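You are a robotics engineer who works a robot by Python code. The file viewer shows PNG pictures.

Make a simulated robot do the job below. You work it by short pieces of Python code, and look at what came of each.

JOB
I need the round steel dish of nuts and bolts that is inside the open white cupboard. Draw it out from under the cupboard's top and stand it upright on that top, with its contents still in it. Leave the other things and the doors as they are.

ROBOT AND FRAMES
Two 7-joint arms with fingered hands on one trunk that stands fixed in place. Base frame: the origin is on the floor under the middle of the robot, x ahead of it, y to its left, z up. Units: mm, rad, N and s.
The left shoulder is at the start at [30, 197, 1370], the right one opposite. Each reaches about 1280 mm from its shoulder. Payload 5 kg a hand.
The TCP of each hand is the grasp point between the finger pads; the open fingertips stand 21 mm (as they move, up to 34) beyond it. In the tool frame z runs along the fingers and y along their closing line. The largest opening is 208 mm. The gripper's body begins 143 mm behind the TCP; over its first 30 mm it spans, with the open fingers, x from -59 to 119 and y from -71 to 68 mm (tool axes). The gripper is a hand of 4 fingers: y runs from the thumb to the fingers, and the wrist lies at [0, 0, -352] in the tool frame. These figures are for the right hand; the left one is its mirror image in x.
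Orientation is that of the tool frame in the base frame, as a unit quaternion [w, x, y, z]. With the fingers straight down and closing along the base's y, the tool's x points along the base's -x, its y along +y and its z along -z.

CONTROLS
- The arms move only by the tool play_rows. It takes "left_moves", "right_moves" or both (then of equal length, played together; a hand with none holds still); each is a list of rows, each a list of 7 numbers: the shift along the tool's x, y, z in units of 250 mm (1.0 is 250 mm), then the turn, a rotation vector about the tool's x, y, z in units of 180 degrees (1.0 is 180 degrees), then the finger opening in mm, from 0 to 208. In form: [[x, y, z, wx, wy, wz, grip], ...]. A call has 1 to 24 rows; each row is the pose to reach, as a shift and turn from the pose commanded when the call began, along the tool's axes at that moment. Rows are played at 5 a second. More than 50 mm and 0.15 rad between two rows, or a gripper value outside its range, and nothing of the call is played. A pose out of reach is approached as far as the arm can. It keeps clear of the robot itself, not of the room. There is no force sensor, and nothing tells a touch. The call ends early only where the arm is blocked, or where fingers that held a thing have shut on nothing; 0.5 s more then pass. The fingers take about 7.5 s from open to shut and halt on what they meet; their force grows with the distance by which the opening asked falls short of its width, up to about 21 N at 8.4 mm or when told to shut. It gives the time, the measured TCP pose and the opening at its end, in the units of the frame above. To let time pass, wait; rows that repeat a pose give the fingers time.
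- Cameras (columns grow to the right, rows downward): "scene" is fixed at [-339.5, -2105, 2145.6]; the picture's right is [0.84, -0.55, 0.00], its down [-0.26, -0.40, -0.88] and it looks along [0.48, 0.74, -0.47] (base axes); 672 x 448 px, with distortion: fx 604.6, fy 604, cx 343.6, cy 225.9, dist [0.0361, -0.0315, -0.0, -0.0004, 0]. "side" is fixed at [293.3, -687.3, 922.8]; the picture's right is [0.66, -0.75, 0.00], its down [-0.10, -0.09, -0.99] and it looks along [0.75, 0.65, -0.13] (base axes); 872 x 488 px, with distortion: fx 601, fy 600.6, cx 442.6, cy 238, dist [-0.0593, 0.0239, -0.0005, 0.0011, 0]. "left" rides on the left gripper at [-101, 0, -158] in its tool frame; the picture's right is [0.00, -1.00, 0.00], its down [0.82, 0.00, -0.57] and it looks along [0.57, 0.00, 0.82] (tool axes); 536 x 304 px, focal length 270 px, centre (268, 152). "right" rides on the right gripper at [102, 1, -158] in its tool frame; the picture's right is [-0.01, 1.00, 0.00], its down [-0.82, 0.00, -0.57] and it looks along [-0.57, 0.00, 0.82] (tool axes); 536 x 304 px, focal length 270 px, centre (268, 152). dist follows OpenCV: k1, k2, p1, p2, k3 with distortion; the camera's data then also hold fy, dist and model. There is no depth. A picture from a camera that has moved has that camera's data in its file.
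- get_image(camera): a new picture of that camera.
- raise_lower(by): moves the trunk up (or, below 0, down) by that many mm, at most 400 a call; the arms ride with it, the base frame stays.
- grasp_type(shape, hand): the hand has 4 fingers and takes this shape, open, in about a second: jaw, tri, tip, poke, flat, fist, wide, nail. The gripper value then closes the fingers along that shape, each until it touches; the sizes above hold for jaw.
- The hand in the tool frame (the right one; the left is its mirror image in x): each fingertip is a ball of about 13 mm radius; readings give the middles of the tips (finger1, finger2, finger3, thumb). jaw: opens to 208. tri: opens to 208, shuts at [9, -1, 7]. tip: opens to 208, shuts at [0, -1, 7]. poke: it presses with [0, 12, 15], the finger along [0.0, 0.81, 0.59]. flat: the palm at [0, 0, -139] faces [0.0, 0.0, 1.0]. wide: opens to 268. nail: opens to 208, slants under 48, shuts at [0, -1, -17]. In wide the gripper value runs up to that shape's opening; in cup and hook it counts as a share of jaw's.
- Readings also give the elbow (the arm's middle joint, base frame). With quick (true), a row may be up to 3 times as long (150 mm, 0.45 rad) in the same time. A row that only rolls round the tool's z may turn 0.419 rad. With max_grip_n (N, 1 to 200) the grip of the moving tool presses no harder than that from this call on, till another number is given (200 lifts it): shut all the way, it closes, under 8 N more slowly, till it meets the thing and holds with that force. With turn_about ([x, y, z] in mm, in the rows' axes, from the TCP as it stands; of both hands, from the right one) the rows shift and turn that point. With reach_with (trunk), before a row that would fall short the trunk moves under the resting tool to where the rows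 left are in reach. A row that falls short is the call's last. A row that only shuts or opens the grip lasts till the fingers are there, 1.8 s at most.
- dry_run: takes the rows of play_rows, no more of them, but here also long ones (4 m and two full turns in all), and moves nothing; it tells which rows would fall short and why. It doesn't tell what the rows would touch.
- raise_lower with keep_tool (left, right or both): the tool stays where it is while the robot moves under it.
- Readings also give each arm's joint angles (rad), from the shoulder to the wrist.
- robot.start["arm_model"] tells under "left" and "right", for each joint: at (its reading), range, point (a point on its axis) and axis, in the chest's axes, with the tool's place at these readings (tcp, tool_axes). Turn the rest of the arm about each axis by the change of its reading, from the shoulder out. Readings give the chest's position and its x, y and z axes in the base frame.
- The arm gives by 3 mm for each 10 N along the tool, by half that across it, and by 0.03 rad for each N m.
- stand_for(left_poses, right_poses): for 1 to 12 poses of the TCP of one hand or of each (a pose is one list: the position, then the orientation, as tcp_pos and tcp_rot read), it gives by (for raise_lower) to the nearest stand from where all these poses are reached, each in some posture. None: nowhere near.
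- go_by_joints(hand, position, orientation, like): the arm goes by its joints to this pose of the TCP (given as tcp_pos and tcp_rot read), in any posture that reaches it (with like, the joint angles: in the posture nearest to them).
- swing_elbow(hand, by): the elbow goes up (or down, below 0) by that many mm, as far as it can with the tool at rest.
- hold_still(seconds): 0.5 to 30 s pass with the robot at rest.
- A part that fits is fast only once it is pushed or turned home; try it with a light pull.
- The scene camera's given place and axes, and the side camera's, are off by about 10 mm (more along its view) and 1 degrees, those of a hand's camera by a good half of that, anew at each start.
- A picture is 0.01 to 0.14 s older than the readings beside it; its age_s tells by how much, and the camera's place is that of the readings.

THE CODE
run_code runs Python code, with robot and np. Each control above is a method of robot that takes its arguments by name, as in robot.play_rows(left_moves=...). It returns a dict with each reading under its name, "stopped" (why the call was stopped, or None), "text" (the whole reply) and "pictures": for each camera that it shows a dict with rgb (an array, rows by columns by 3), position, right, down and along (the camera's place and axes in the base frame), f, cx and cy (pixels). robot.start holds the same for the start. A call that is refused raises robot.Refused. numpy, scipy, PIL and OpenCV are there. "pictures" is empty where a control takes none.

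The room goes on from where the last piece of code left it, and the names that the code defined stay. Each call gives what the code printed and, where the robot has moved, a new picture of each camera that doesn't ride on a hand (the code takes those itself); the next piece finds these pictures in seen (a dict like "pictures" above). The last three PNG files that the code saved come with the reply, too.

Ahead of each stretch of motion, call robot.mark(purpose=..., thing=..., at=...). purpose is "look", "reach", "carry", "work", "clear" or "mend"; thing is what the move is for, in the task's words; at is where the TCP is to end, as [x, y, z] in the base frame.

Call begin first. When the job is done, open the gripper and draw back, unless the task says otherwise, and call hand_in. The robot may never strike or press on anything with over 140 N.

Request:
begin()

```text
The code runs in /workdir/runs/start0.
clock: 0.0
left_tcp_pos: [697.8, 280.1, 1035.4]
left_tcp_rot: [-0.001, 0.001, 1.0, 0.0]
left_finger_gap: 208.1
left_shape: jaw
left_fingertips: [[-37.3, 116.8, 7.6], [-0.6, 116.5, 7.9], [37.1, 117.0, 8.3], [0.2, -119.8, 5.8]]
left_joint angles: [-0.056, 0.695, -0.223, 1.714, -0.311, 0.726, 1.686]
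left_elbow: [368.2, 303.6, 1691.8]
right_tcp_pos: [718.9, -223.2, 1004.0]
right_tcp_rot: [-0.001, 0.0, 1.0, 0.001]
right_finger_gap: 208.0
right_shape: jaw
right_fingertips: [[37.0, 115.7, 9.3], [-0.5, 116.1, 9.0], [-36.7, 116.1, 9.0], [0.0, -120.0, 6.5]]
right_joint angles: [0.072, 0.78, 0.044, 1.665, -0.567, 0.763, -1.185]
right_elbow: [396.9, -327.2, 1652.0]
trunk travel left (down, up): [-222.0, 268.0]
chest position: [6.2, -0.2, 1367.8]
chest axes: [[1.0, -0.0002, -0.0045], [0.0002, 1.0, -0.0002], [0.0045, 0.0002, 1.0]]
at 0 s; pictures: scene, side
```

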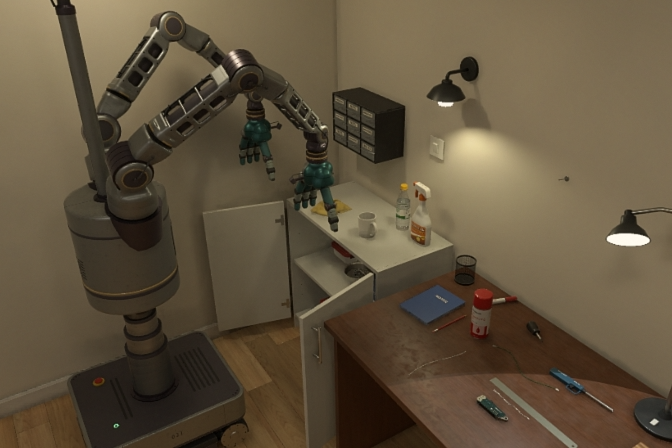

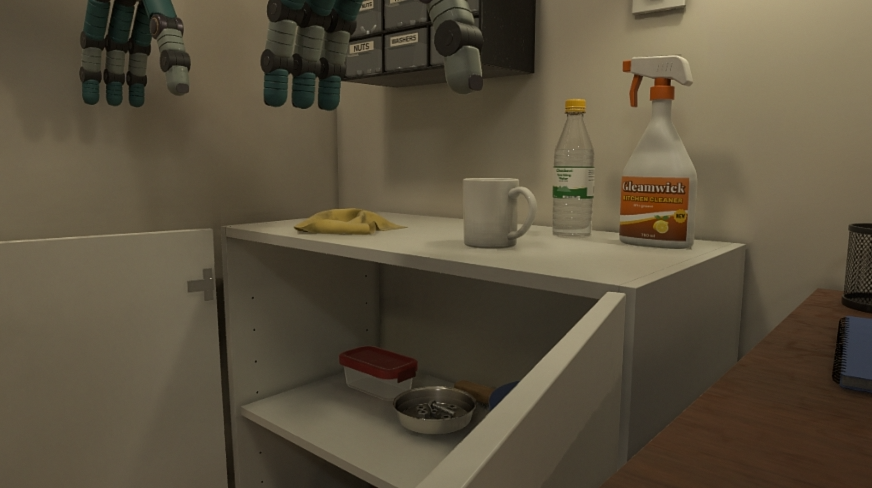

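```python
import numpy as np, cv2
from PIL import Image
print(robot.start.keys())
print(robot.start['arm_model'])
P={}
for c in ['scene','side','left','right']:
    r=robot.get_image(camera=c)
    p=r['pictures'][c]; P[c]=p
    print(c,{k:v for k,v in p.items() if k!='rgb'})
def save(p,name,box=None,s=2):
    im=Image.fromarray(p['rgb'] if isinstance(p,dict) else p)
    if box: im=im.crop(box)
    im.resize((int(im.width*s),int(im.height*s)),Image.LANCZOS).save(name)
save(P['left'],'l.png');save(P['right'],'r.png');save(P['side'],'s.png')
```

```text
dict_keys(['stopped', 'text', 'clock', 'left_tcp_pos', 'left_tcp_rot', 'left_finger_gap', 'left_shape', 'left_fingertips', 'left_joint angles', 'left_elbow', 'right_tcp_pos', 'right_tcp_rot', 'right_finger_gap', 'right_shape', 'right_fingertips', 'right_joint angles', 'right_elbow', 'trunk travel left (down, up)', 'chest position', 'chest axes', 'pictures', 'arm_model'])
{'left': {'at': [-0.05637, 0.69394, -0.22427, 1.71374, -0.31067, 0.72606, 1.68686], 'range': [[-2.25147, 2.25147], [-1.46608, 2.05949], [-2.56563, 2.56563], [0.03491, 2.56563], [-2.86234, 2.86234], [-2.00713, 2.00713], [-3.00197, 3.00197]], 'point': [[24.6, 135.7, -165.4], [23.8, 196.7, 1.9], [115.0, 229.6, 107.7], [360.6, 304.6, 326.9], [486.4, 303.2, 249.5], [686.3, 280.1, 26.5], [686.8, 280.1, -43.5]], 'axis': [[-0.0042, 0.3428, 0.9394], [0.0579, 0.9379, -0.342], [-0.6352, -0.2297, -0.7374], [-0.1149, 0.9722, -0.2039], [-0.6655, 0.077, 0.7424], [0.1161, 0.9932, 0.001], [-0.0081, 0.0, 1.0]], 'slides': [False, False, False, False, False, False, False], 'tcp': [689.1, 280.1, -325.6], 'tool_axes': [[-1.0, 0.0003, -0.0081], [0.0003, 1.0, 0.0], [0.0081, 0.0, -1.0]]}, 'right': {'at': [0.07138, 0.77929, 0.04346, 1.66487, -0.56653, 0.76341, -1.18473], 'range': [[-2.25147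, 2.25147], [-1.46608, 2.05949], [-2.56563, 2.56563], [0.03491, 2.56563], [-2.86234, 2.86234], [-2.00713, 2.00713], [-3.00197, 3.00197]], 'point': [[24.6, -136.0, -165.4], [23.8, -197.1, 1.8], [124.0, -238.9, 95.7], [388.6, -326.3, 286.4], [512.8, -301.0, 210.4], [706.8, -222.8, -5.0], [707.4, -222.8, -75.0]], 'axis': [[0.0042, 0.3431, -0.9393], [0.0697, 0.9369, 0.3425], [0.6981, -0.2911, 0.6542], [0.0387, 0.9276, 0.3715], [0.6463, 0.2603, -0.7174], [-0.3764, 0.9264, -0.003], [0.008, 0.0, -1.0]], 'slides': [False, False, False, False, False, False, False], 'tcp': [709.6, -222.8, -357.1], 'tool_axes': [[-1.0, 0.0001, -0.008], [0.0001, 1.0, 0.0], [0.008, 0.0, -1.0]]}}
scene {'position': array([ -339.5, -2105. ,  2145.6]), 'right': array([ 0.8359, -0.5489,  0.    ]), 'down': array([-0.2596, -0.3953, -0.8811]), 'along': array([ 0.4837,  0.7365, -0.4729]), 'f': 604.6, 'cx': 343.6, 'cy': 225.9, 'fy': 604.0, 'dist': array([ 0.0361, -0.0315, -0.    , -0.0004,  0.    ]), 'model': 'radial', 'age_s': 0.091}
side {'position': array([ 293.3, -687.3,  922.8]), 'right': array([ 0.6578, -0.7532,  0.    ]), 'down': array([-0.0998, -0.0871, -0.9912]), 'along': array([ 0.7465,  0.652 , -0.1325]), 'f': 601.0, 'cx': 442.6, 'cy': 238.0, 'fy': 600.6, 'dist': array([-0.0593,  0.0239, -0.0005,  0.0011,  0.    ]), 'model': 'radial', 'age_s': 0.083}
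left {'position': array([ 800.2,  279.7, 1193.2]), 'right': array([ 0.0023, -1.    ,  0.0013]), 'down': array([-0.8199, -0.0012,  0.5726]), 'along': array([-0.5726, -0.0023, -0.8199]), 'f': 269.5, 'cx': 268.0, 'cy': 152.0, 'age_s': 0.072}
right {'position': array([ 618.9, -223.2, 1160. ]), 'right': array([ 4.4e-03,  1.0e+00, -4.0e-04]), 'down': array([ 0.8213, -0.0035,  0.5706]), 'along': array([ 0.5706, -0.0028, -0.8213]), 'f': 269.5, 'cx': 268.0, 'cy': 152.0, 'age_s': 0.066}
at 0 s; pictures: l.png, r.png, s.png
```

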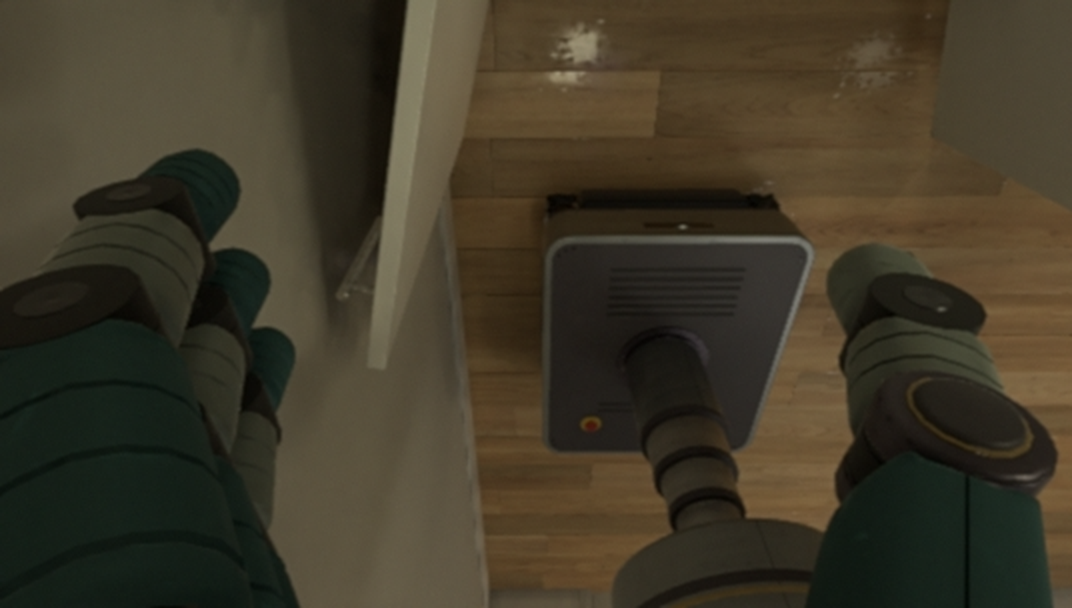

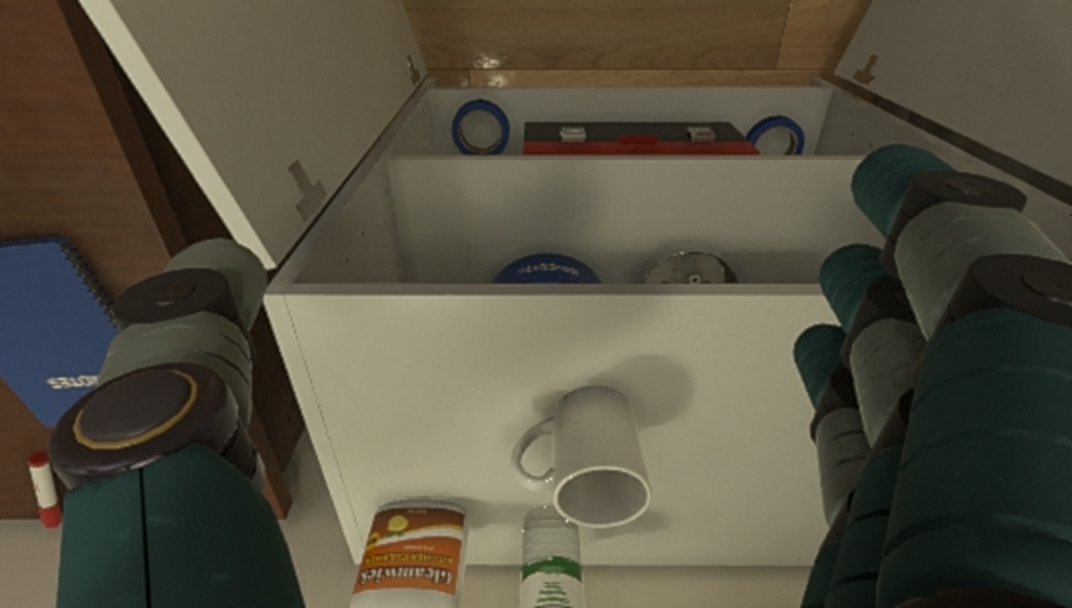

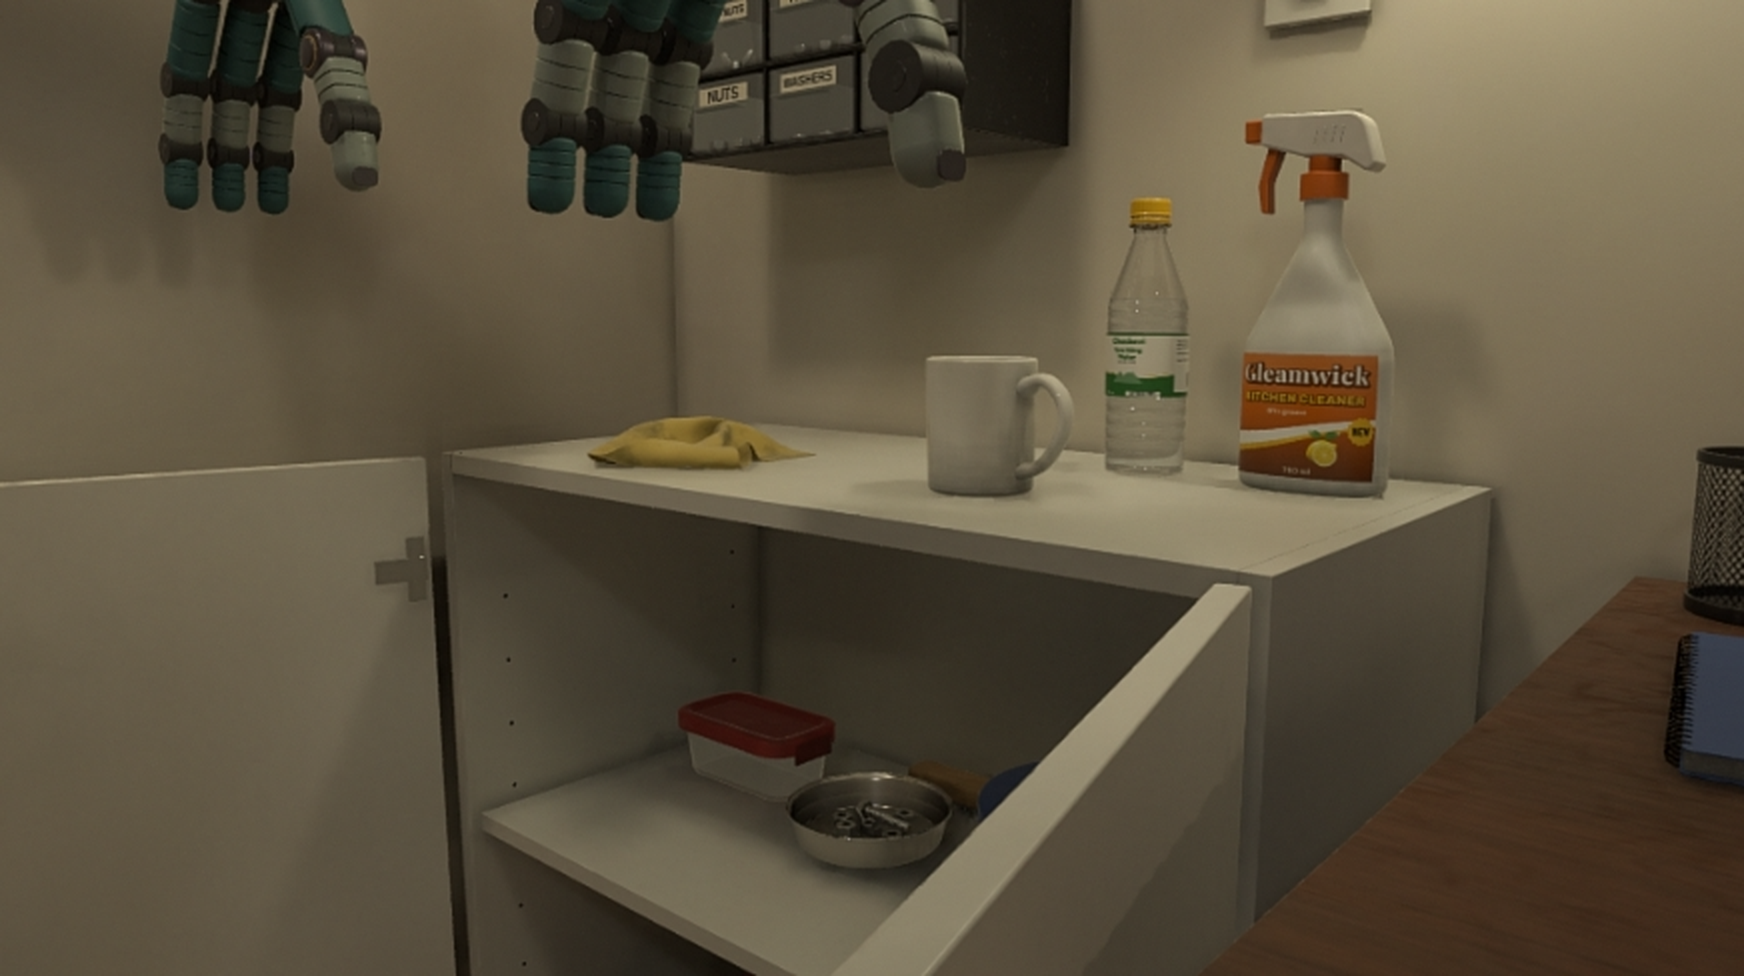

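```python
def gam(a,g=0.6): return (255*(a/255.)**g).astype(np.uint8)
save(gam(P['scene']['rgb']),'a.png',(190,160,490,400),5)
save(gam(P['side']['rgb']),'b.png',(320,330,540,460),7)
save(gam(P['right']['rgb']),'c.png',(110,20,450,200),5)
```

```text
at 0 s; pictures: a.png, b.png, c.png
```

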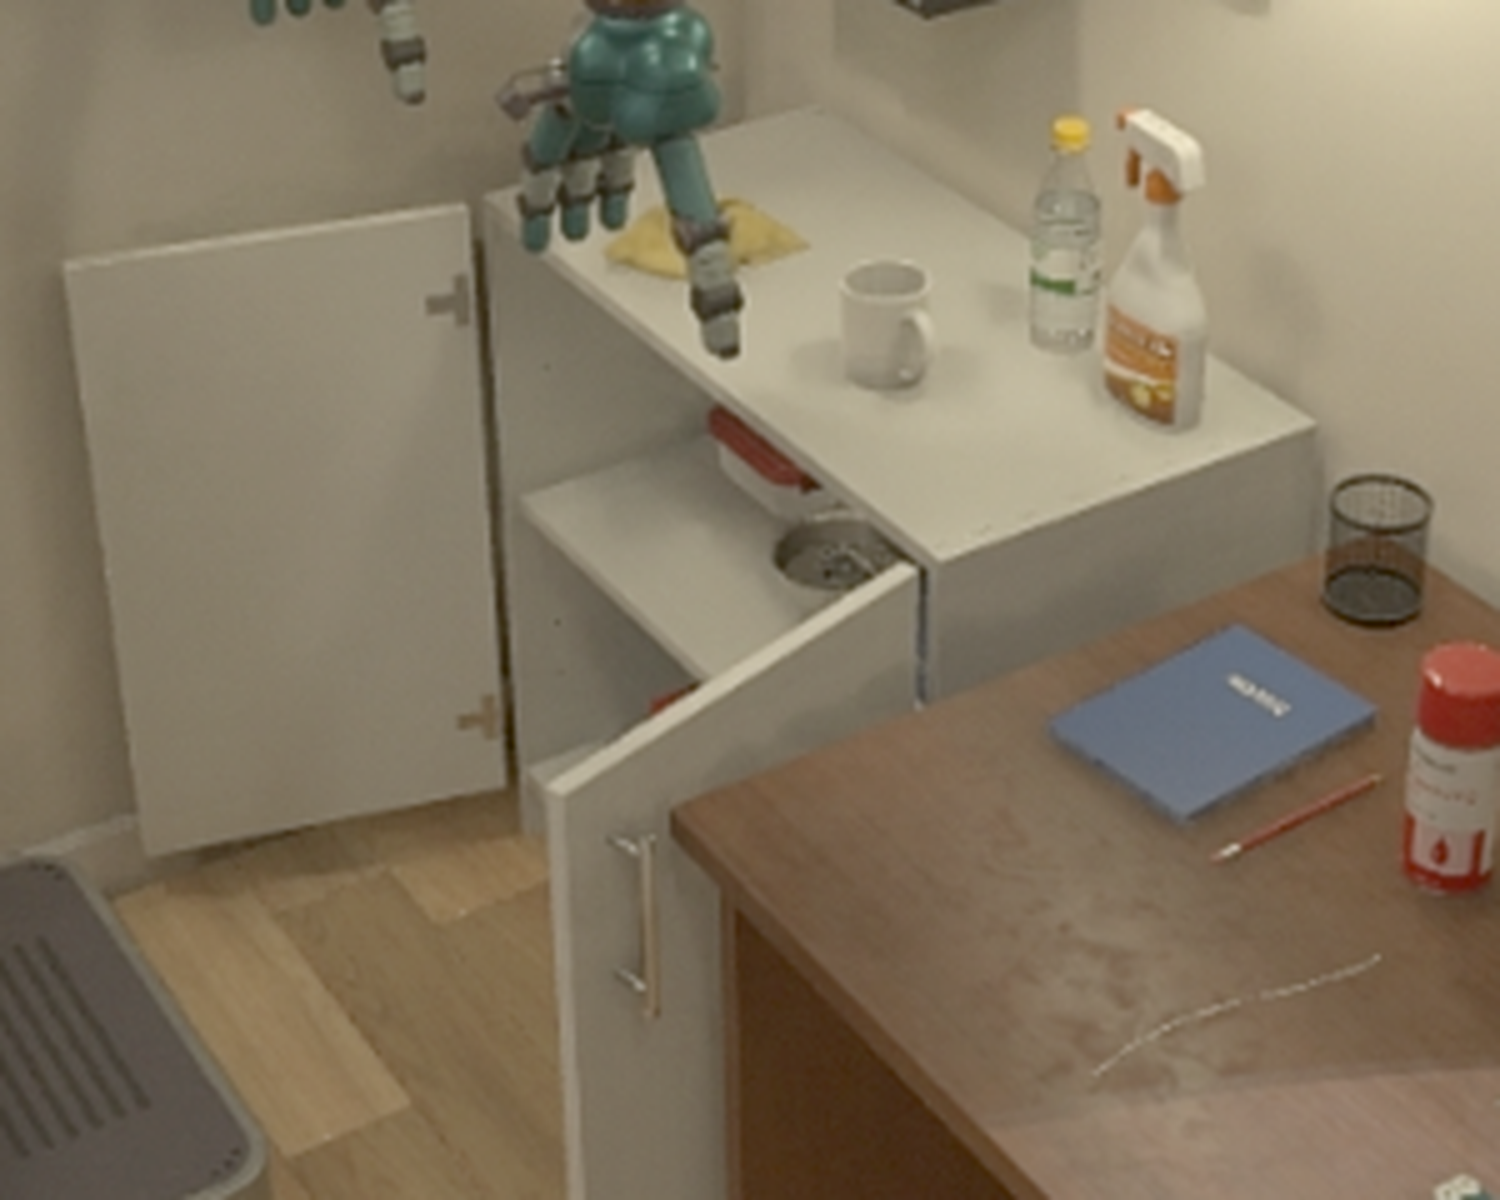

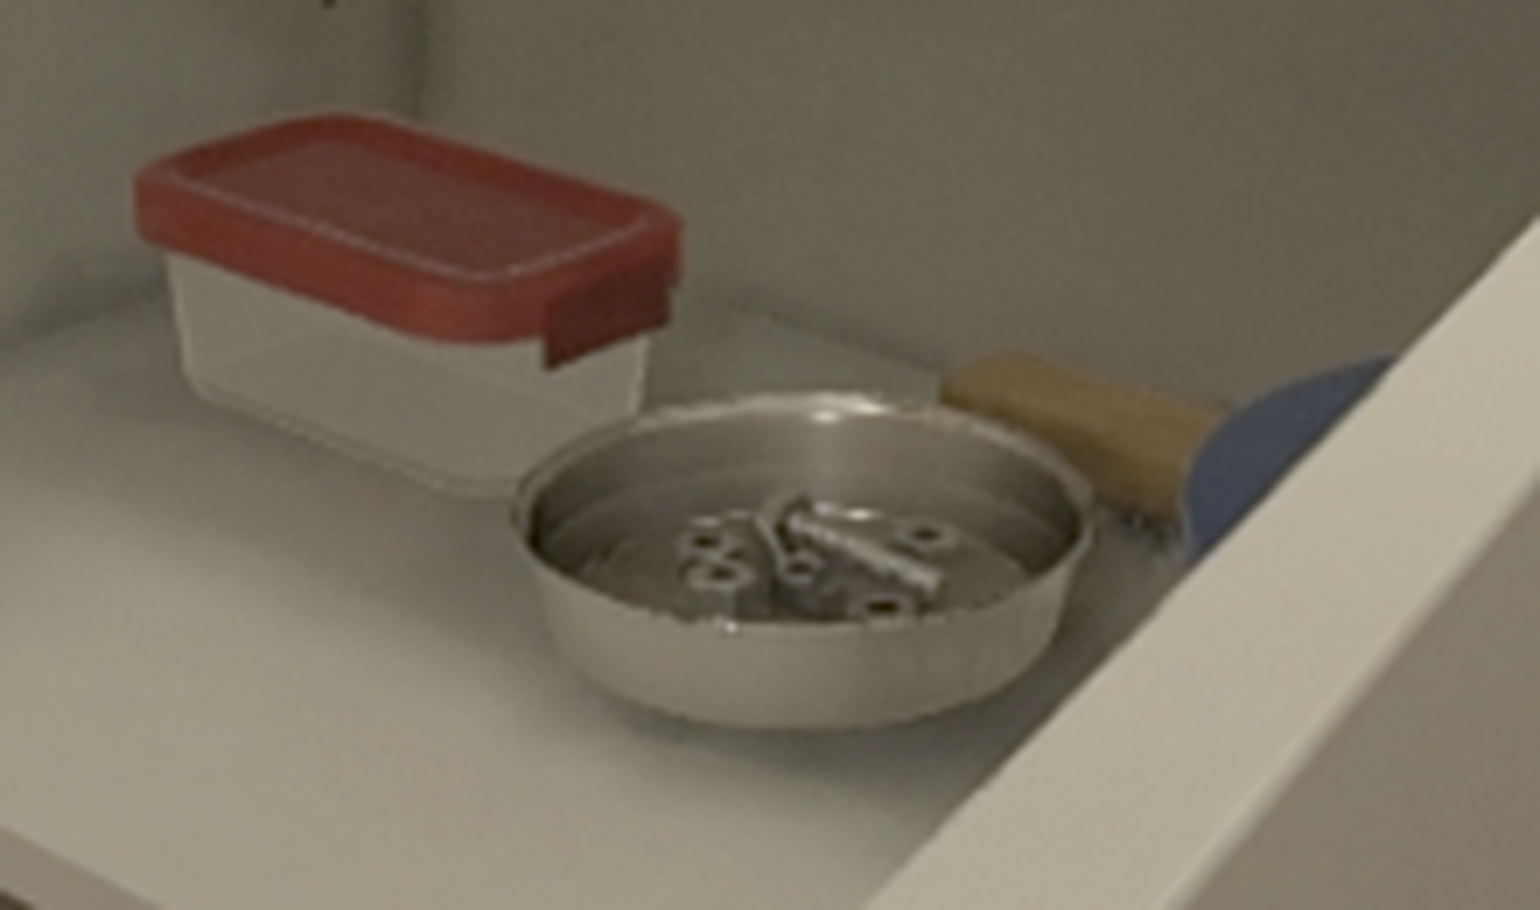

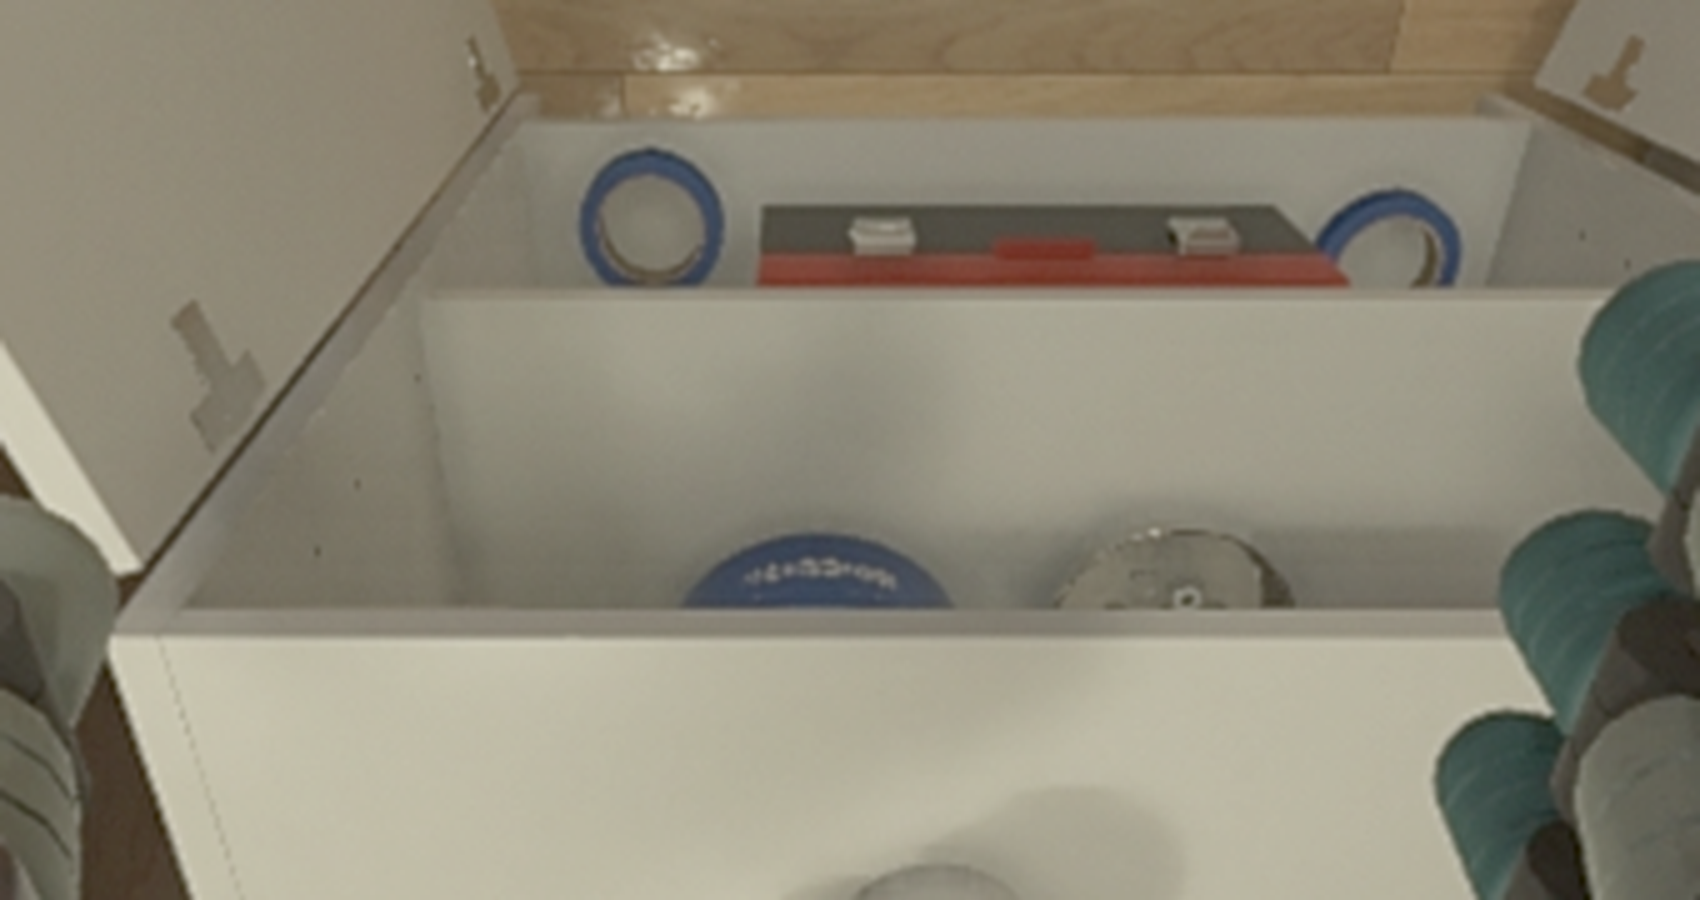

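```python
from scipy.spatial.transform import Rotation as Rot
from scipy.optimize import least_squares
def K(p): return np.array([[p['f'],0,p['cx']],[0,p.get('fy',p['f']),p['cy']],[0,0,1.]])
def D(p): return np.array(p.get('dist',np.zeros(5)),float)
def Rc(p): return np.array([p['right'],p['down'],p['along']],float)
def ray(p,uv):
    n=cv2.undistortPoints(np.array([[uv]],float),K(p),D(p))[0,0]
    d=Rc(p).T@np.array([n[0],n[1],1]); return np.array(p['position'],float),d/np.linalg.norm(d)
def proj(p,X):
    X=np.atleast_2d(np.array(X,float)); c=(X-p['position'])@Rc(p).T
    return cv2.projectPoints(c,np.zeros(3),np.zeros(3),K(p),D(p))[0][:,0]
def tri(obs):
    A=np.zeros((3,3));b=np.zeros(3);rs=[ray(p,uv) for p,uv in obs]
    for o,d in rs:
        M=np.eye(3)-np.outer(d,d);A+=M;b+=M@o
    X=np.linalg.solve(A,b)
    return X.round(1),[round(float(np.linalg.norm(np.cross(X-o,d))),1) for o,d in rs]
def onz(p,uv,z):
    o,d=ray(p,uv);return o+d*(z-o[2])/d[2]
def qR(q): return Rot.from_quat([q[1],q[2],q[3],q[0]]).as_matrix()
sc=lambda x,y:(190+x/5,160+y/5)
sd=lambda x,y:(x/2,y/2)
rc=lambda x,y:(110+x/5,20+y/5)
pts={
'top FR':{'scene':sc(937,562),'side':sd(1272,576),'right':rc(108,637)},
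'top FL':{'scene':sc(484,195),'side':sd(446,453)},
'top BR':{'scene':sc(1316,424),'side':sd(1491,489),'right':(357/2,566/2)},
'shelf FL':{'scene':sc(522,499),'side':sd(483,813)},
'doorL hinge top':{'scene':sc(467,207),'side':sd(424,459)},
'mug top':{'scene':sc(886,277),'side':sd(982,358),'right':(602/2,496/2)},
'bottle cap':{'scene':sc(1071,126),'side':sd(1151,200)},
'dish':{'scene':sc(838,553),'side':(320+803/7,330+510/7)},
'doorR hinge top':{'scene':sc(912,566),'side':sd(1234,586),'right':rc(126,574)},
}
for k,o in pts.items(): print(k,tri([(P[c],uv) for c,uv in o.items()]))
s=robot.start
for h in ['left','right']:
    T=np.array(s[h+'_fingertips'])@qR(s[h+'_tcp_rot']).T+s[h+'_tcp_pos']
    print(h,T.round(0)); print((proj(P['side'],T)*2).round(0)); print(((proj(P['scene'],T)-[190,160])*5).round(0))
    if h=='right': print(proj(P['right'],T)*2)
```

```text
top FR (array([ 886.8, -446.3,  799.3]), [32.7, 13.2, 23.2])
top FL (array([946.1, 448.5, 780.9]), [31.5, 31.5])
top BR (array([1309.5, -447.4,  794.7]), [27.1, 12.3, 23.1])
shelf FL (array([1038.2,  572.2,  319.4]), [33.4, 33.4])
doorL hinge top (array([916.3, 434.6, 779.4]), [33.4, 33.4])
mug top (array([1038.4, -157.1,  891.4]), [33.2, 17.8, 27.8])
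bottle cap (array([1256.2, -163.8, 1019.4]), [7.7, 7.7])
dish (array([1249.3,  173.4,  377.7]), [2.2, 2.2])
doorR hinge top (array([ 866.2, -435.8,  796.3]), [35.0, 13.9, 24.7])
left [[ 735.  397. 1028.]
 [ 699.  397. 1027.]
 [ 661.  397. 1027.]
 [ 697.  160. 1030.]]
[[279. 196.]
 [235. 193.]
 [187. 191.]
 [360. 166.]]
[[271.  33.]
 [235.  42.]
 [198.  51.]
 [345. 126.]]
right [[ 682. -107.  995.]
 [ 719. -107.  995.]
 [ 756. -107.  995.]
 [ 719. -343.  997.]]
[[557. 185.]
 [613. 189.]
 [663. 194.]
 [932. 147.]]
[[476. 280.]
 [515. 268.]
 [553. 258.]
 [662. 382.]]
[[901.56722551 169.11395801]
 [862.83302642 270.65859993]
 [831.457794   349.01313206]
 [198.9063366  274.88320908]]
at 0 s; pictures: none, as the robot has not moved
```

```python
from PIL import ImageDraw
def zoom(p,name,box,s,g=0.6,step=10,marks=None):
    im=Image.fromarray(gam(p['rgb'],g)).crop(box); im=im.resize((im.width*s,im.height*s),Image.BICUBIC)
    d=ImageDraw.Draw(im)
    for x in range((box[0]//step+1)*step,box[2],step):
        X=(x-box[0]+.5)*s; d.line([X,0,X,8],fill='yellow'); d.text((X+2,8),str(x),fill='yellow')
    for y in range((box[1]//step+1)*step,box[3],step):
        Y=(y-box[1]+.5)*s; d.line([0,Y,8,Y],fill='yellow'); d.text((10,Y-5),str(y),fill='yellow')
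    if marks is not None:
        for u,v in marks:
            X=(u-box[0]+.5)*s;Y=(v-box[1]+.5)*s; d.ellipse([X-2,Y-2,X+2,Y+2],fill='red')
    im.save(name)
zoom(P['side'],'a.png',(70,30,500,130),4)
zoom(P['scene'],'b.png',(230,140,370,245),10)
zoom(P['left'],'c.png',(0,0,536,304),3,step=20)
```

```text
at 0 s; pictures: a.png, b.png, c.png
```

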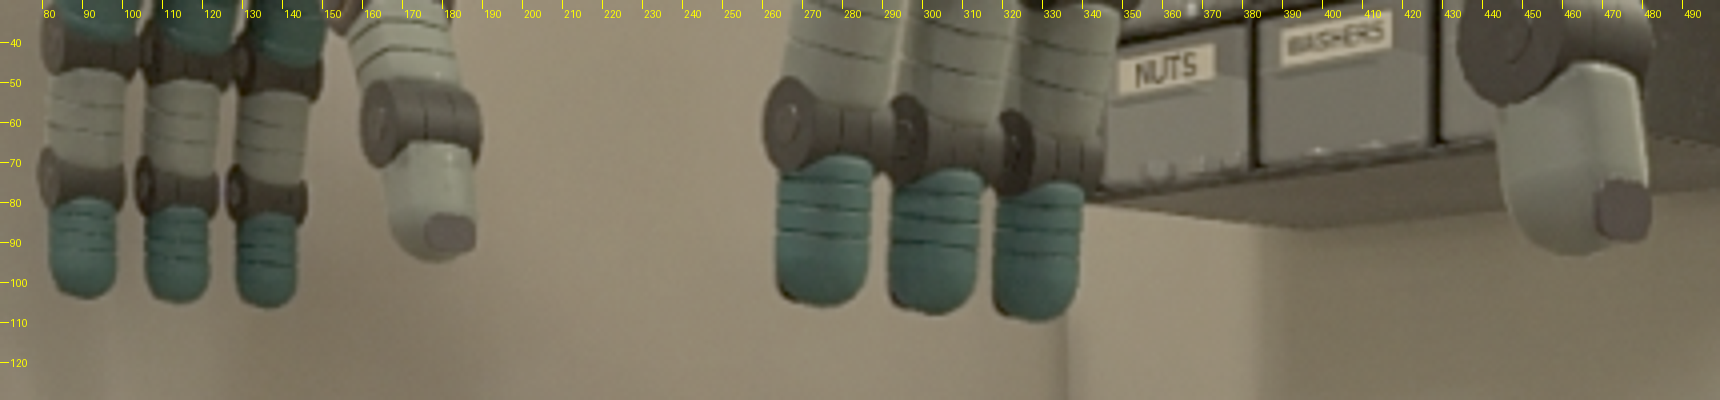

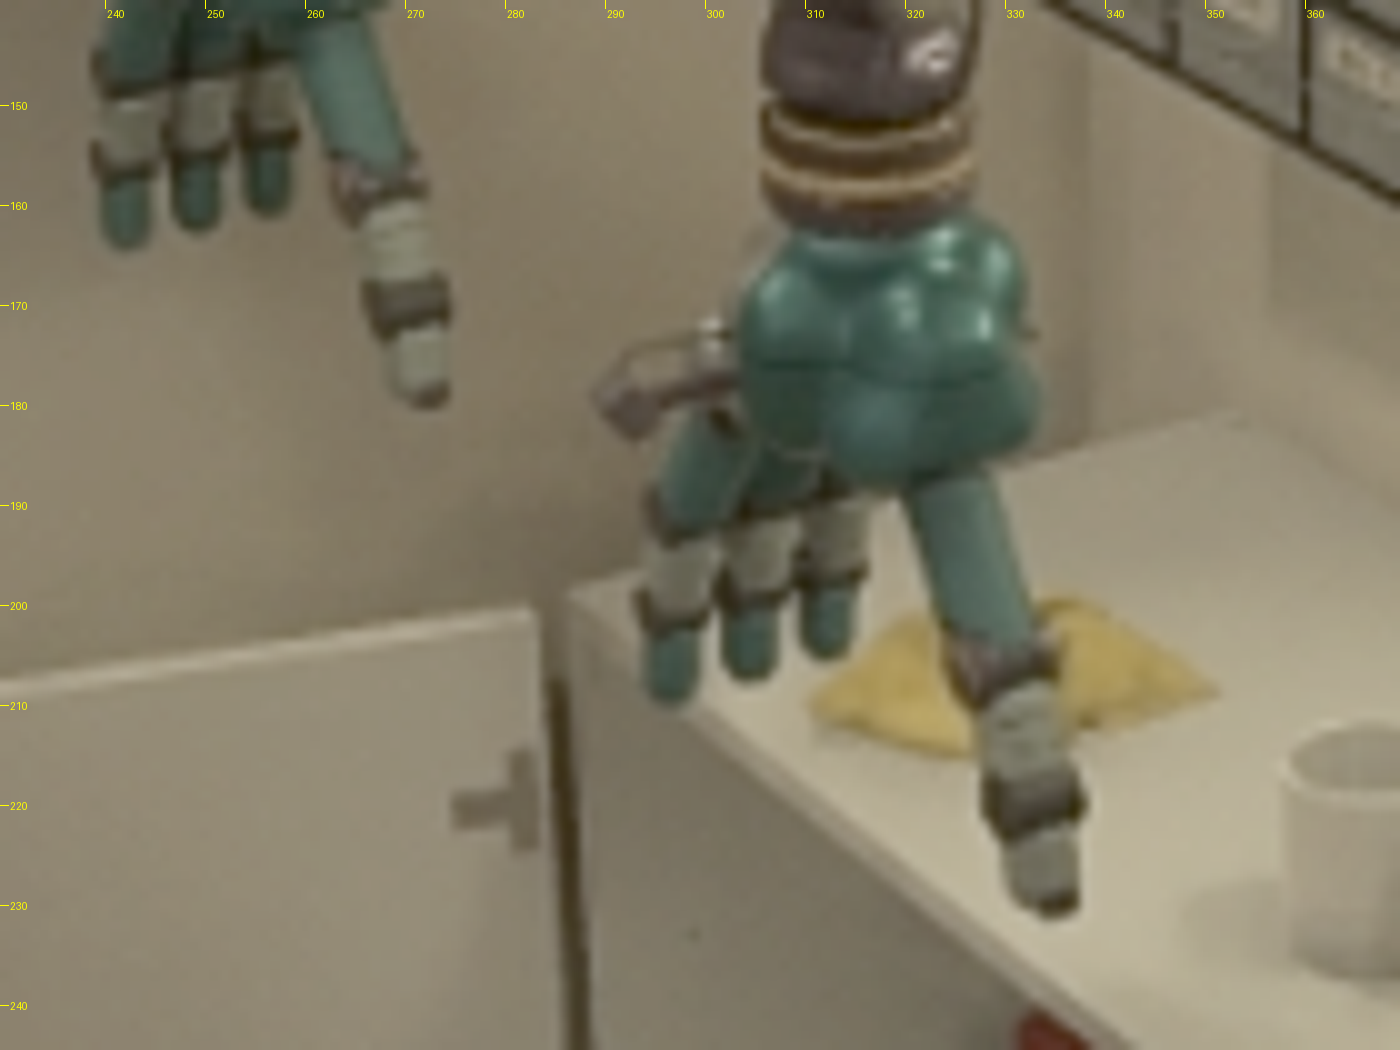

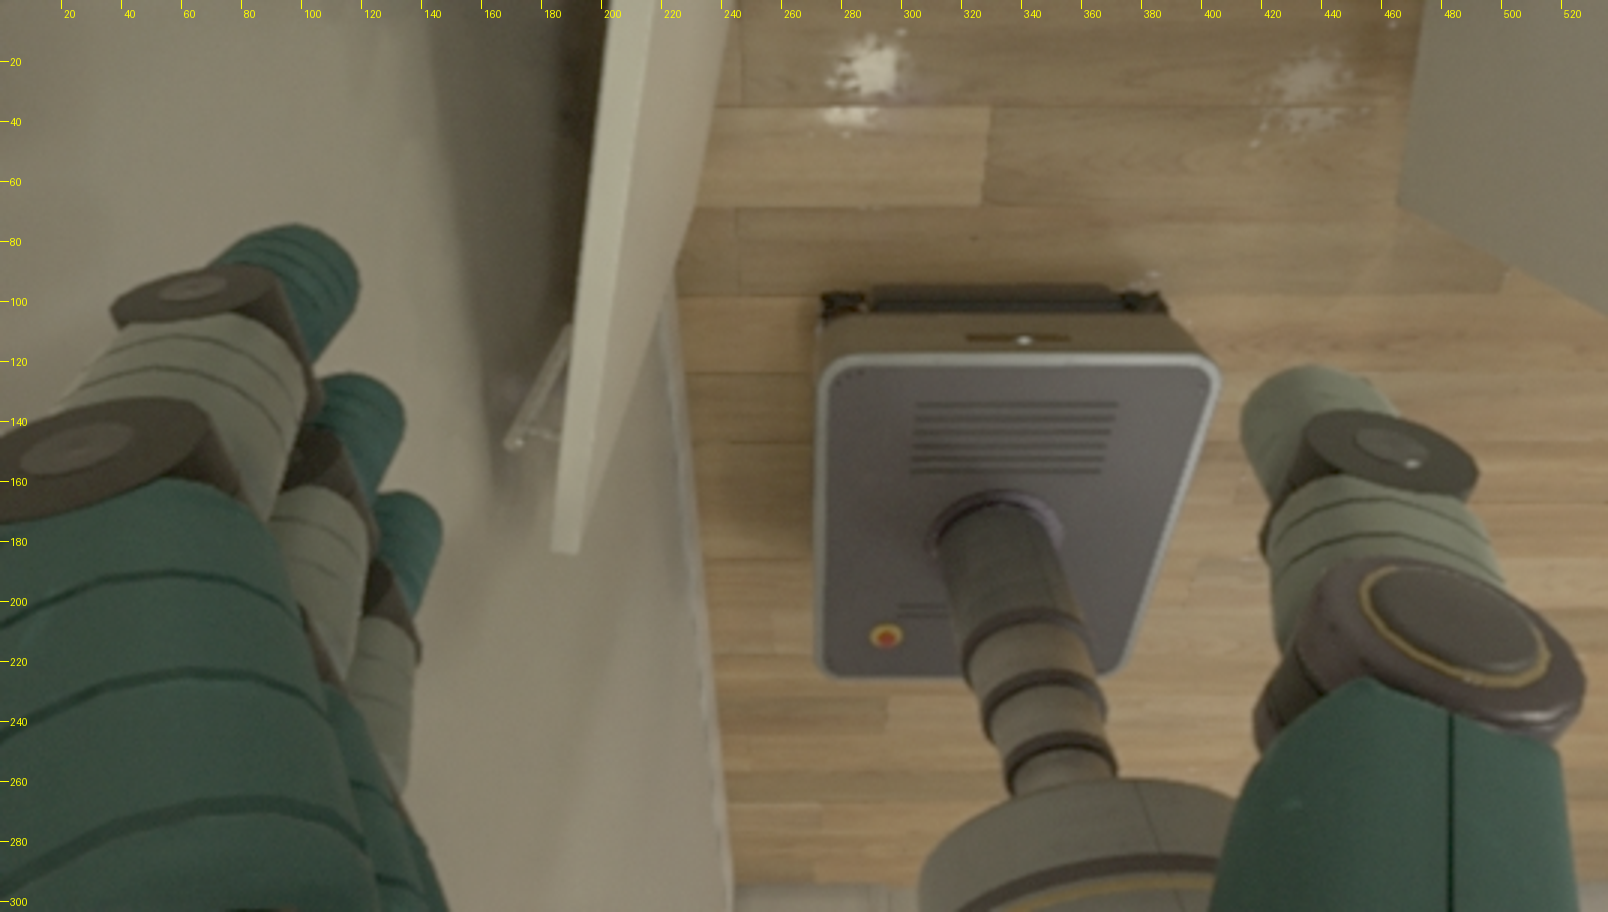

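```python
TL=np.array(s['left_fingertips'])@qR(s['left_tcp_rot']).T+s['left_tcp_pos']
TR=np.array(s['right_fingertips'])@qR(s['right_tcp_rot']).T+s['right_tcp_pos']
a4=lambda x,y:(70+x/4,30+y/4); b10=lambda x,y:(230+x/10,140+y/10)
known=[('side',TL[2],a4(83,266),1),('side',TL[1],a4(177,271),1),('side',TL[0],a4(267,277),1),('side',TL[3],a4(433,222),2),
('side',TR[0],a4(822,262),1),('side',TR[1],a4(932,271),1),('side',TR[2],a4(1036,279),1),('side',TR[3],a4(1573,188),2.5),
('scene',TL[2],b10(126,226),.6),('scene',TL[1],b10(197,209),.6),('scene',TL[0],b10(267,192),.6),('scene',TL[3],b10(420,380),1),
('scene',TR[0],b10(671,679),.6),('scene',TR[1],b10(750,656),.6),('scene',TR[2],b10(827,634),.6),('scene',TR[3],b10(1043,884),1),
('right',TR[0],sd(897,188),3),('right',TR[1],sd(857,280),3),('right',TR[2],sd(825,355),3),('right',TR[3],sd(217,287),4),
('left',TL[0],(295/3,287/3),3),('left',TL[1],(350/3,425/3),3),('left',TL[2],(398/3,535/3),3),('left',TL[3],(1315/3,435/3),4)]
cams=['scene','side','right','left']
def adj(p,v):
    q=dict(p); R=Rot.from_rotvec(v[3:]).as_matrix()@Rc(p)
    q['position']=p['position']+Rc(p).T@v[:3]; q['right'],q['down'],q['along']=R; return q
free={'mug top':pts['mug top'],'cap':pts['bottle cap'],'dL':pts['doorL hinge top'],'dR':pts['doorR hinge top'],'dish':pts['dish'],
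'dLend':{'scene':sc(67,268),'left':(578/3,553/3)},
'noteA':{'scene':sc(1238,627),'side':sd(1690,634),'right':sd(118,330)}}
del free['noteA']
def unpack(x):
    C={c:adj(P[c],x[6*i:6*i+6]) for i,c in enumerate(cams)}
    return C,x[24:33],x[33:].reshape(-1,3)
def lined(p,A,B,uv):
    o,d=ray(p,uv); n=np.cross(A-o,B-o); n/=np.linalg.norm(n); return (n@d)*p['f']
def res(x):
    C,g,F=unpack(x); r=[]
    for i,c in enumerate(cams):
        k=1 if i<2 else .6
        r+=list(x[6*i:6*i+3]/(np.array([8,8,14])*k))+list(x[6*i+3:6*i+6]/(.015*k))
    for c,X,uv,sg in known: r+=list((proj(C[c],X)[0]-uv)/sg)
    xf,xb,yl,yr,zt,xs,zs,yaw,th=g
    Rz=Rot.from_rotvec([0,0,yaw]).as_matrix(); W=lambda *a: Rz@(np.array(a)-[900,0,0])+[900,0,0]
    r+=[yaw/.03,(th-18)/1]
    M={'top FR':W(xf,yr,zt),'top FL':W(xf,yl,zt),'top BR':W(xb,yr,zt),'shelf FL':W(xs,yl-th,zs)}
    for k,X in M.items():
        for c,uv in pts[k].items(): r+=list((proj(C[c],X)[0]-uv)/.7)
    r+=list((proj(C['scene'],W(xb,yl,zt))[0]-b10(1235,412))/1.5)
    r+=list((proj(C['right'],W(xs,yr+th,zs))[0]-rc(424,299))/1)
    r+=list((proj(C['scene'],W(xf,yl,0))[0]-sc(522,838))/2)
    r+=[lined(C['right'],W(xf,yr,zt),W(xf,yl,zt),rc(1500,638))/.5,lined(C['right'],W(xf,yr,zt-th),W(xf,yl,zt-th),rc(1000,608))/.5,
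        lined(C['right'],W(xs,yr,zs),W(xs,yl,zs),rc(1580,299))/.5,lined(C['right'],W(xb,yr,zt),W(xb,yl,zt),sd(800,566))/1,
        lined(C['side'],W(xs,yr,zs),W(xs,yl,zs),(320+0/7,330+822/7))/.7,lined(C['scene'],W(xs,yr,zs),W(xs,yl,zs),sc(708,676))/.7]
    for X,(k,o) in zip(F,free.items()):
        for c,uv in o.items(): r+=list((proj(C[c],X)[0]-uv)/1.2)
    return np.array(r)
x0=np.r_[np.zeros(24),[890,1300,400,-440,800,910,450,0,18],np.concatenate([tri([(P[c],uv) for c,uv in o.items()])[0] for o in free.values()])]
sol=least_squares(res,x0,x_scale='jac',loss='soft_l1')
C,g,F=unpack(sol.x)
np.set_printoptions(suppress=True,precision=3,linewidth=150)
print(sol.x[:24].reshape(4,6));print(g);print(dict(zip(free,F.round())));print(res(sol.x).round(1))
cov=np.linalg.inv(sol.jac.T@sol.jac);print(np.sqrt(np.diag(cov))[24:])
```

```text
[[  1.8     2.917 -10.574   0.012   0.02    0.001]
 [  1.916  -4.801   5.089  -0.     -0.001   0.003]
 [ -1.882  -1.291  -7.934  -0.005   0.004   0.005]
 [ -4.8    -3.4    -5.081  -0.002   0.004  -0.001]]
[ 854.89  1254.47   338.212 -450.381  801.412  865.492  453.46     0.001   18.211]
{'mug top': array([ 986., -175.,  897.]), 'cap': array([1160., -211., 1018.]), 'dL': array([834., 339., 798.]), 'dR': array([ 834., -441.,  798.]), 'dish': array([1048.,  -14.,  500.]), 'dLend': array([452., 433., 798.])}
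[ 0.2  0.4 -0.8  0.8  1.4  0.   0.2 -0.6  0.4 -0.  -0.   0.2 -0.4 -0.3 -0.9 -0.5  0.5  0.6 -1.  -0.7 -0.6 -0.2  0.5 -0.1 -0.3  0.1  0.3  0.2 -0.1
  0.  -0.5 -0.4  0.3 -0.2  0.8 -0.2 -0.   0.1  0.4  0.2 -0.4 -0.3 -0.  -0.3 -0.  -0.3 -0.5 -0.5  0.4  0.2  0.2  0.2 -0.1  0.3  0.1 -0.2 -0.4 -0.8
  0.2 -0.   0.6 -0.   0.5 -0.8  0.1 -0.4  0.1 -0.1 -0.5  0.5 -0.2 -0.1  0.   0.2  0.7 -0.1 -0.4 -0.1  0.1  0.1  0.3  1.  -0.6 -0.1  0.  -0.1  0.4
 -0.   0.2 -0.9 -0.6 -0.2  0.3  0.3  0.2  0.1 -1.   0.1  0.1 -0.4 -0.2 -0.1  0.3 -0.3 -0.2 -0.2 -0.5  0.8 -0.2  0.2 -0.2  0.6 -0.1 -0.1  0.   0.
 -0.1 -0.   0.   0.  -0.2  0.2 -0.2  0.2 -0.3  0.5  0.2  0.3 -0.1 -0.1 -0.1 -0.1  0.  -0. ]
[ 2.156  4.979  5.669  2.441  1.599  3.114  4.046  0.004  0.91   3.886  2.678  1.99   8.388  5.563  2.285  8.81  16.645  3.684  2.932  2.482  1.906
 16.554 15.595 10.545  4.666  4.359  5.609]
at 0 s; pictures: none, as the robot has not moved
```

```python
s7=lambda x,y:(320+x/7,330+y/7)
rim={'side':[s7(*a) for a in [(511,510),(540,458),(640,412),(800,391),(940,408),(1050,455),(1095,510),(1060,570),(960,612),(800,630),(650,612),(550,570)]],
'scene':[sc(*a) for a in [(772,555),(790,526),(835,514),(790,581),(830,594)]],
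'right':[rc(*a) for a in [(1056,600),(1100,548),(1165,527),(1230,537),(1275,570),(1297,603)]]}
def rr(x):
    r=[]
    for c,l in rim.items():
        for uv in l:
            t=np.linspace(0,2*np.pi,1500); u=proj(C[c],np.c_[x[0]+x[3]*np.cos(t),x[1]+x[3]*np.sin(t),x[2]+0*t])
            r.append(cv2.pointPolygonTest(u.astype(np.float32),tuple(map(float,uv)),True))
    return r
so=least_squares(rr,[1040,-20,500,70],diff_step=1e-3);print(so.x,np.round(so.fun,1))
zs=g[6]
print('dish bottom near',onz(C['side'],s7(800,730),zs))
for n,a in [('box base L',(190,395)),('box base near',(460,497)),('box base R',(636,430)),('brush',(1140,530))]: print(n,onz(C['side'],s7(*a),zs))
for z in [490,510,530,550]:
    print(z,'tin',[onz(C['right'],rc(*a),z).round() for a in [(683,605),(817,533),(953,605)]],[onz(C['side'],s7(*a),z).round() for a in [(1185,480),(1250,400),(1390,357)]])
for n,a in [('cloth',(606,252)),('cloth',(690,277)),('cloth',(808,245)),('cloth',(730,200)),('mug base',(886,388)),('bottle',(1062,352)),('spray',(1175,432))]: print(n,onz(C['scene'],sc(*a),801).round())
print('doorR end',onz(C['scene'],sc(556,792),798))
print('organizer corner',tri([(C['scene'],(404,155)),(C['side'],sd(1069,146))]))
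for a in [(376,163),(333,138)]: print(onz(C['scene'],a,1080))
```

```text
[1055.893   -7.153  496.571   74.029] [-0.1 -0.4 -0.4 -0.6 -0.   0.8  0.1 -0.3 -0.2 -0.1 -0.   0.   0.7  0.3  0.3  0.1 -0.2  0.3 -0.8 -0.3  0.7  0.9 -0.7]
dish bottom near [1027.094  -31.638  453.46 ]
box base L [1069.581  251.068  453.46 ]
box base near [1070.943  135.879  453.46 ]
box base R [1139.207  133.291  453.46 ]
brush [1179.646  -20.632  453.46 ]
490 tin [array([1039., -294.,  490.]), array([ 990., -215.,  490.]), array([1038., -135.,  490.])] [array([1145.,  -61.,  490.]), array([1202.,  -41.,  490.]), array([1254.,  -52.,  490.])]
510 tin [array([1026., -292.,  510.]), array([ 979., -216.,  510.]), array([1026., -137.,  510.])] [array([1106.,  -90.,  510.]), array([1160.,  -71.,  510.]), array([1210.,  -81.,  510.])]
530 tin [array([1013., -290.,  530.]), array([ 968., -216.,  530.]), array([1013., -140.,  530.])] [array([1068., -118.,  530.]), array([1119., -100.,  530.]), array([1166., -110.,  530.])]
550 tin [array([1001., -288.,  550.]), array([ 956., -216.,  550.]), array([1001., -143.,  550.])] [array([1029., -147.,  550.]), array([1078., -130.,  550.]), array([1123., -139.,  550.])]
cloth [899. 171. 801.]
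cloth [940.  83. 801.]
cloth [1071.   77.  801.]
cloth [1059.  202.  801.]
mug base [ 978. -194.  801.]
bottle [1148. -227.  801.]
spray [1144. -394.  801.]
doorR end [ 452.289 -542.89   798.   ]
organizer corner (array([1269.2,  -62.7, 1084.4]), [0.7, 0.7])
[1114.276  -58.869 1080.   ]
[1117.545  317.723 1080.   ]
at 0 s; pictures: none, as the robot has not moved
```

```python
from scipy.spatial.transform import Slerp
def ori(th,ps,ph=0):
    th,ps,ph=np.radians([th,ps,ph])
    z=np.array([np.cos(th)*np.cos(ps),np.cos(th)*np.sin(ps),-np.sin(th)]); y=np.array([-np.sin(ps),np.cos(ps),0]); x=np.cross(y,z)
    return np.c_[x,y,z]@Rot.from_rotvec([0,0,ph]).as_matrix()
def Rq(R):
    q=Rot.from_matrix(R).as_quat(); return [float(q[3]),*map(float,q[:3])]
Rg=ori(42,-12,7); print(Rg)
print(robot.stand_for(left_poses=[[1062,-7,490]+Rq(Rg),[770,60,590]+Rq(Rg),[750,90,870]+Rq(Rg),[1090,-30,840]+Rq(Rg)])['text'])
cmd=[np.array(s['left_tcp_pos'],float),qR(s['left_tcp_rot'])]
def mkrows(path):
    p0,R0=cmd
    return [[*map(float,R0.T@(np.array(p)-p0)/250),*map(float,Rot.from_matrix(R0.T@R).as_rotvec()/np.pi),float(gp)] for p,R,gp in path]
def line(p1,R1,g0,g1,n):
    p0,R0=cmd; sl=Slerp([0,1],Rot.from_matrix([R0,R1])); out=[]
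    for i in range(1,n+1):
        t=i/n; u=.5*t+.5*(3*t*t-2*t**3)
        out.append((p0+(np.array(p1)-p0)*u,sl(min(u,1)).as_matrix(),g0+(g1-g0)*t))
    return out
path=line([770,65,810],Rg,208,176,10)
d=robot.dry_run(left_moves=mkrows(path));print(d)
zoom(P['scene'],'a.png',(130,0,360,200),6)
zoom(P['side'],'b.png',(270,180,540,270),6)
```

```text
[[-0.624  0.286  0.727]
 [ 0.257  0.954 -0.155]
 [-0.738  0.091 -0.669]]
by: None
{'stopped': None, 'text': 'every row is in reach\nleft fingertips at the last pose, as now bent (base frame): [[833.0, 166.0, 843.0], [809.0, 176.0, 816.0], [786.0, 185.0, 789.0], [741.0, -50.0, 796.0]]', 'every row is in reach': '', 'left fingertips at the last pose, as now bent (base frame)': [[833.0, 166.0, 843.0], [809.0, 176.0, 816.0], [786.0, 185.0, 789.0], [741.0, -50.0, 796.0]], 'pictures': {}}
at 0 s; pictures: scene, side, a.png, b.png
```

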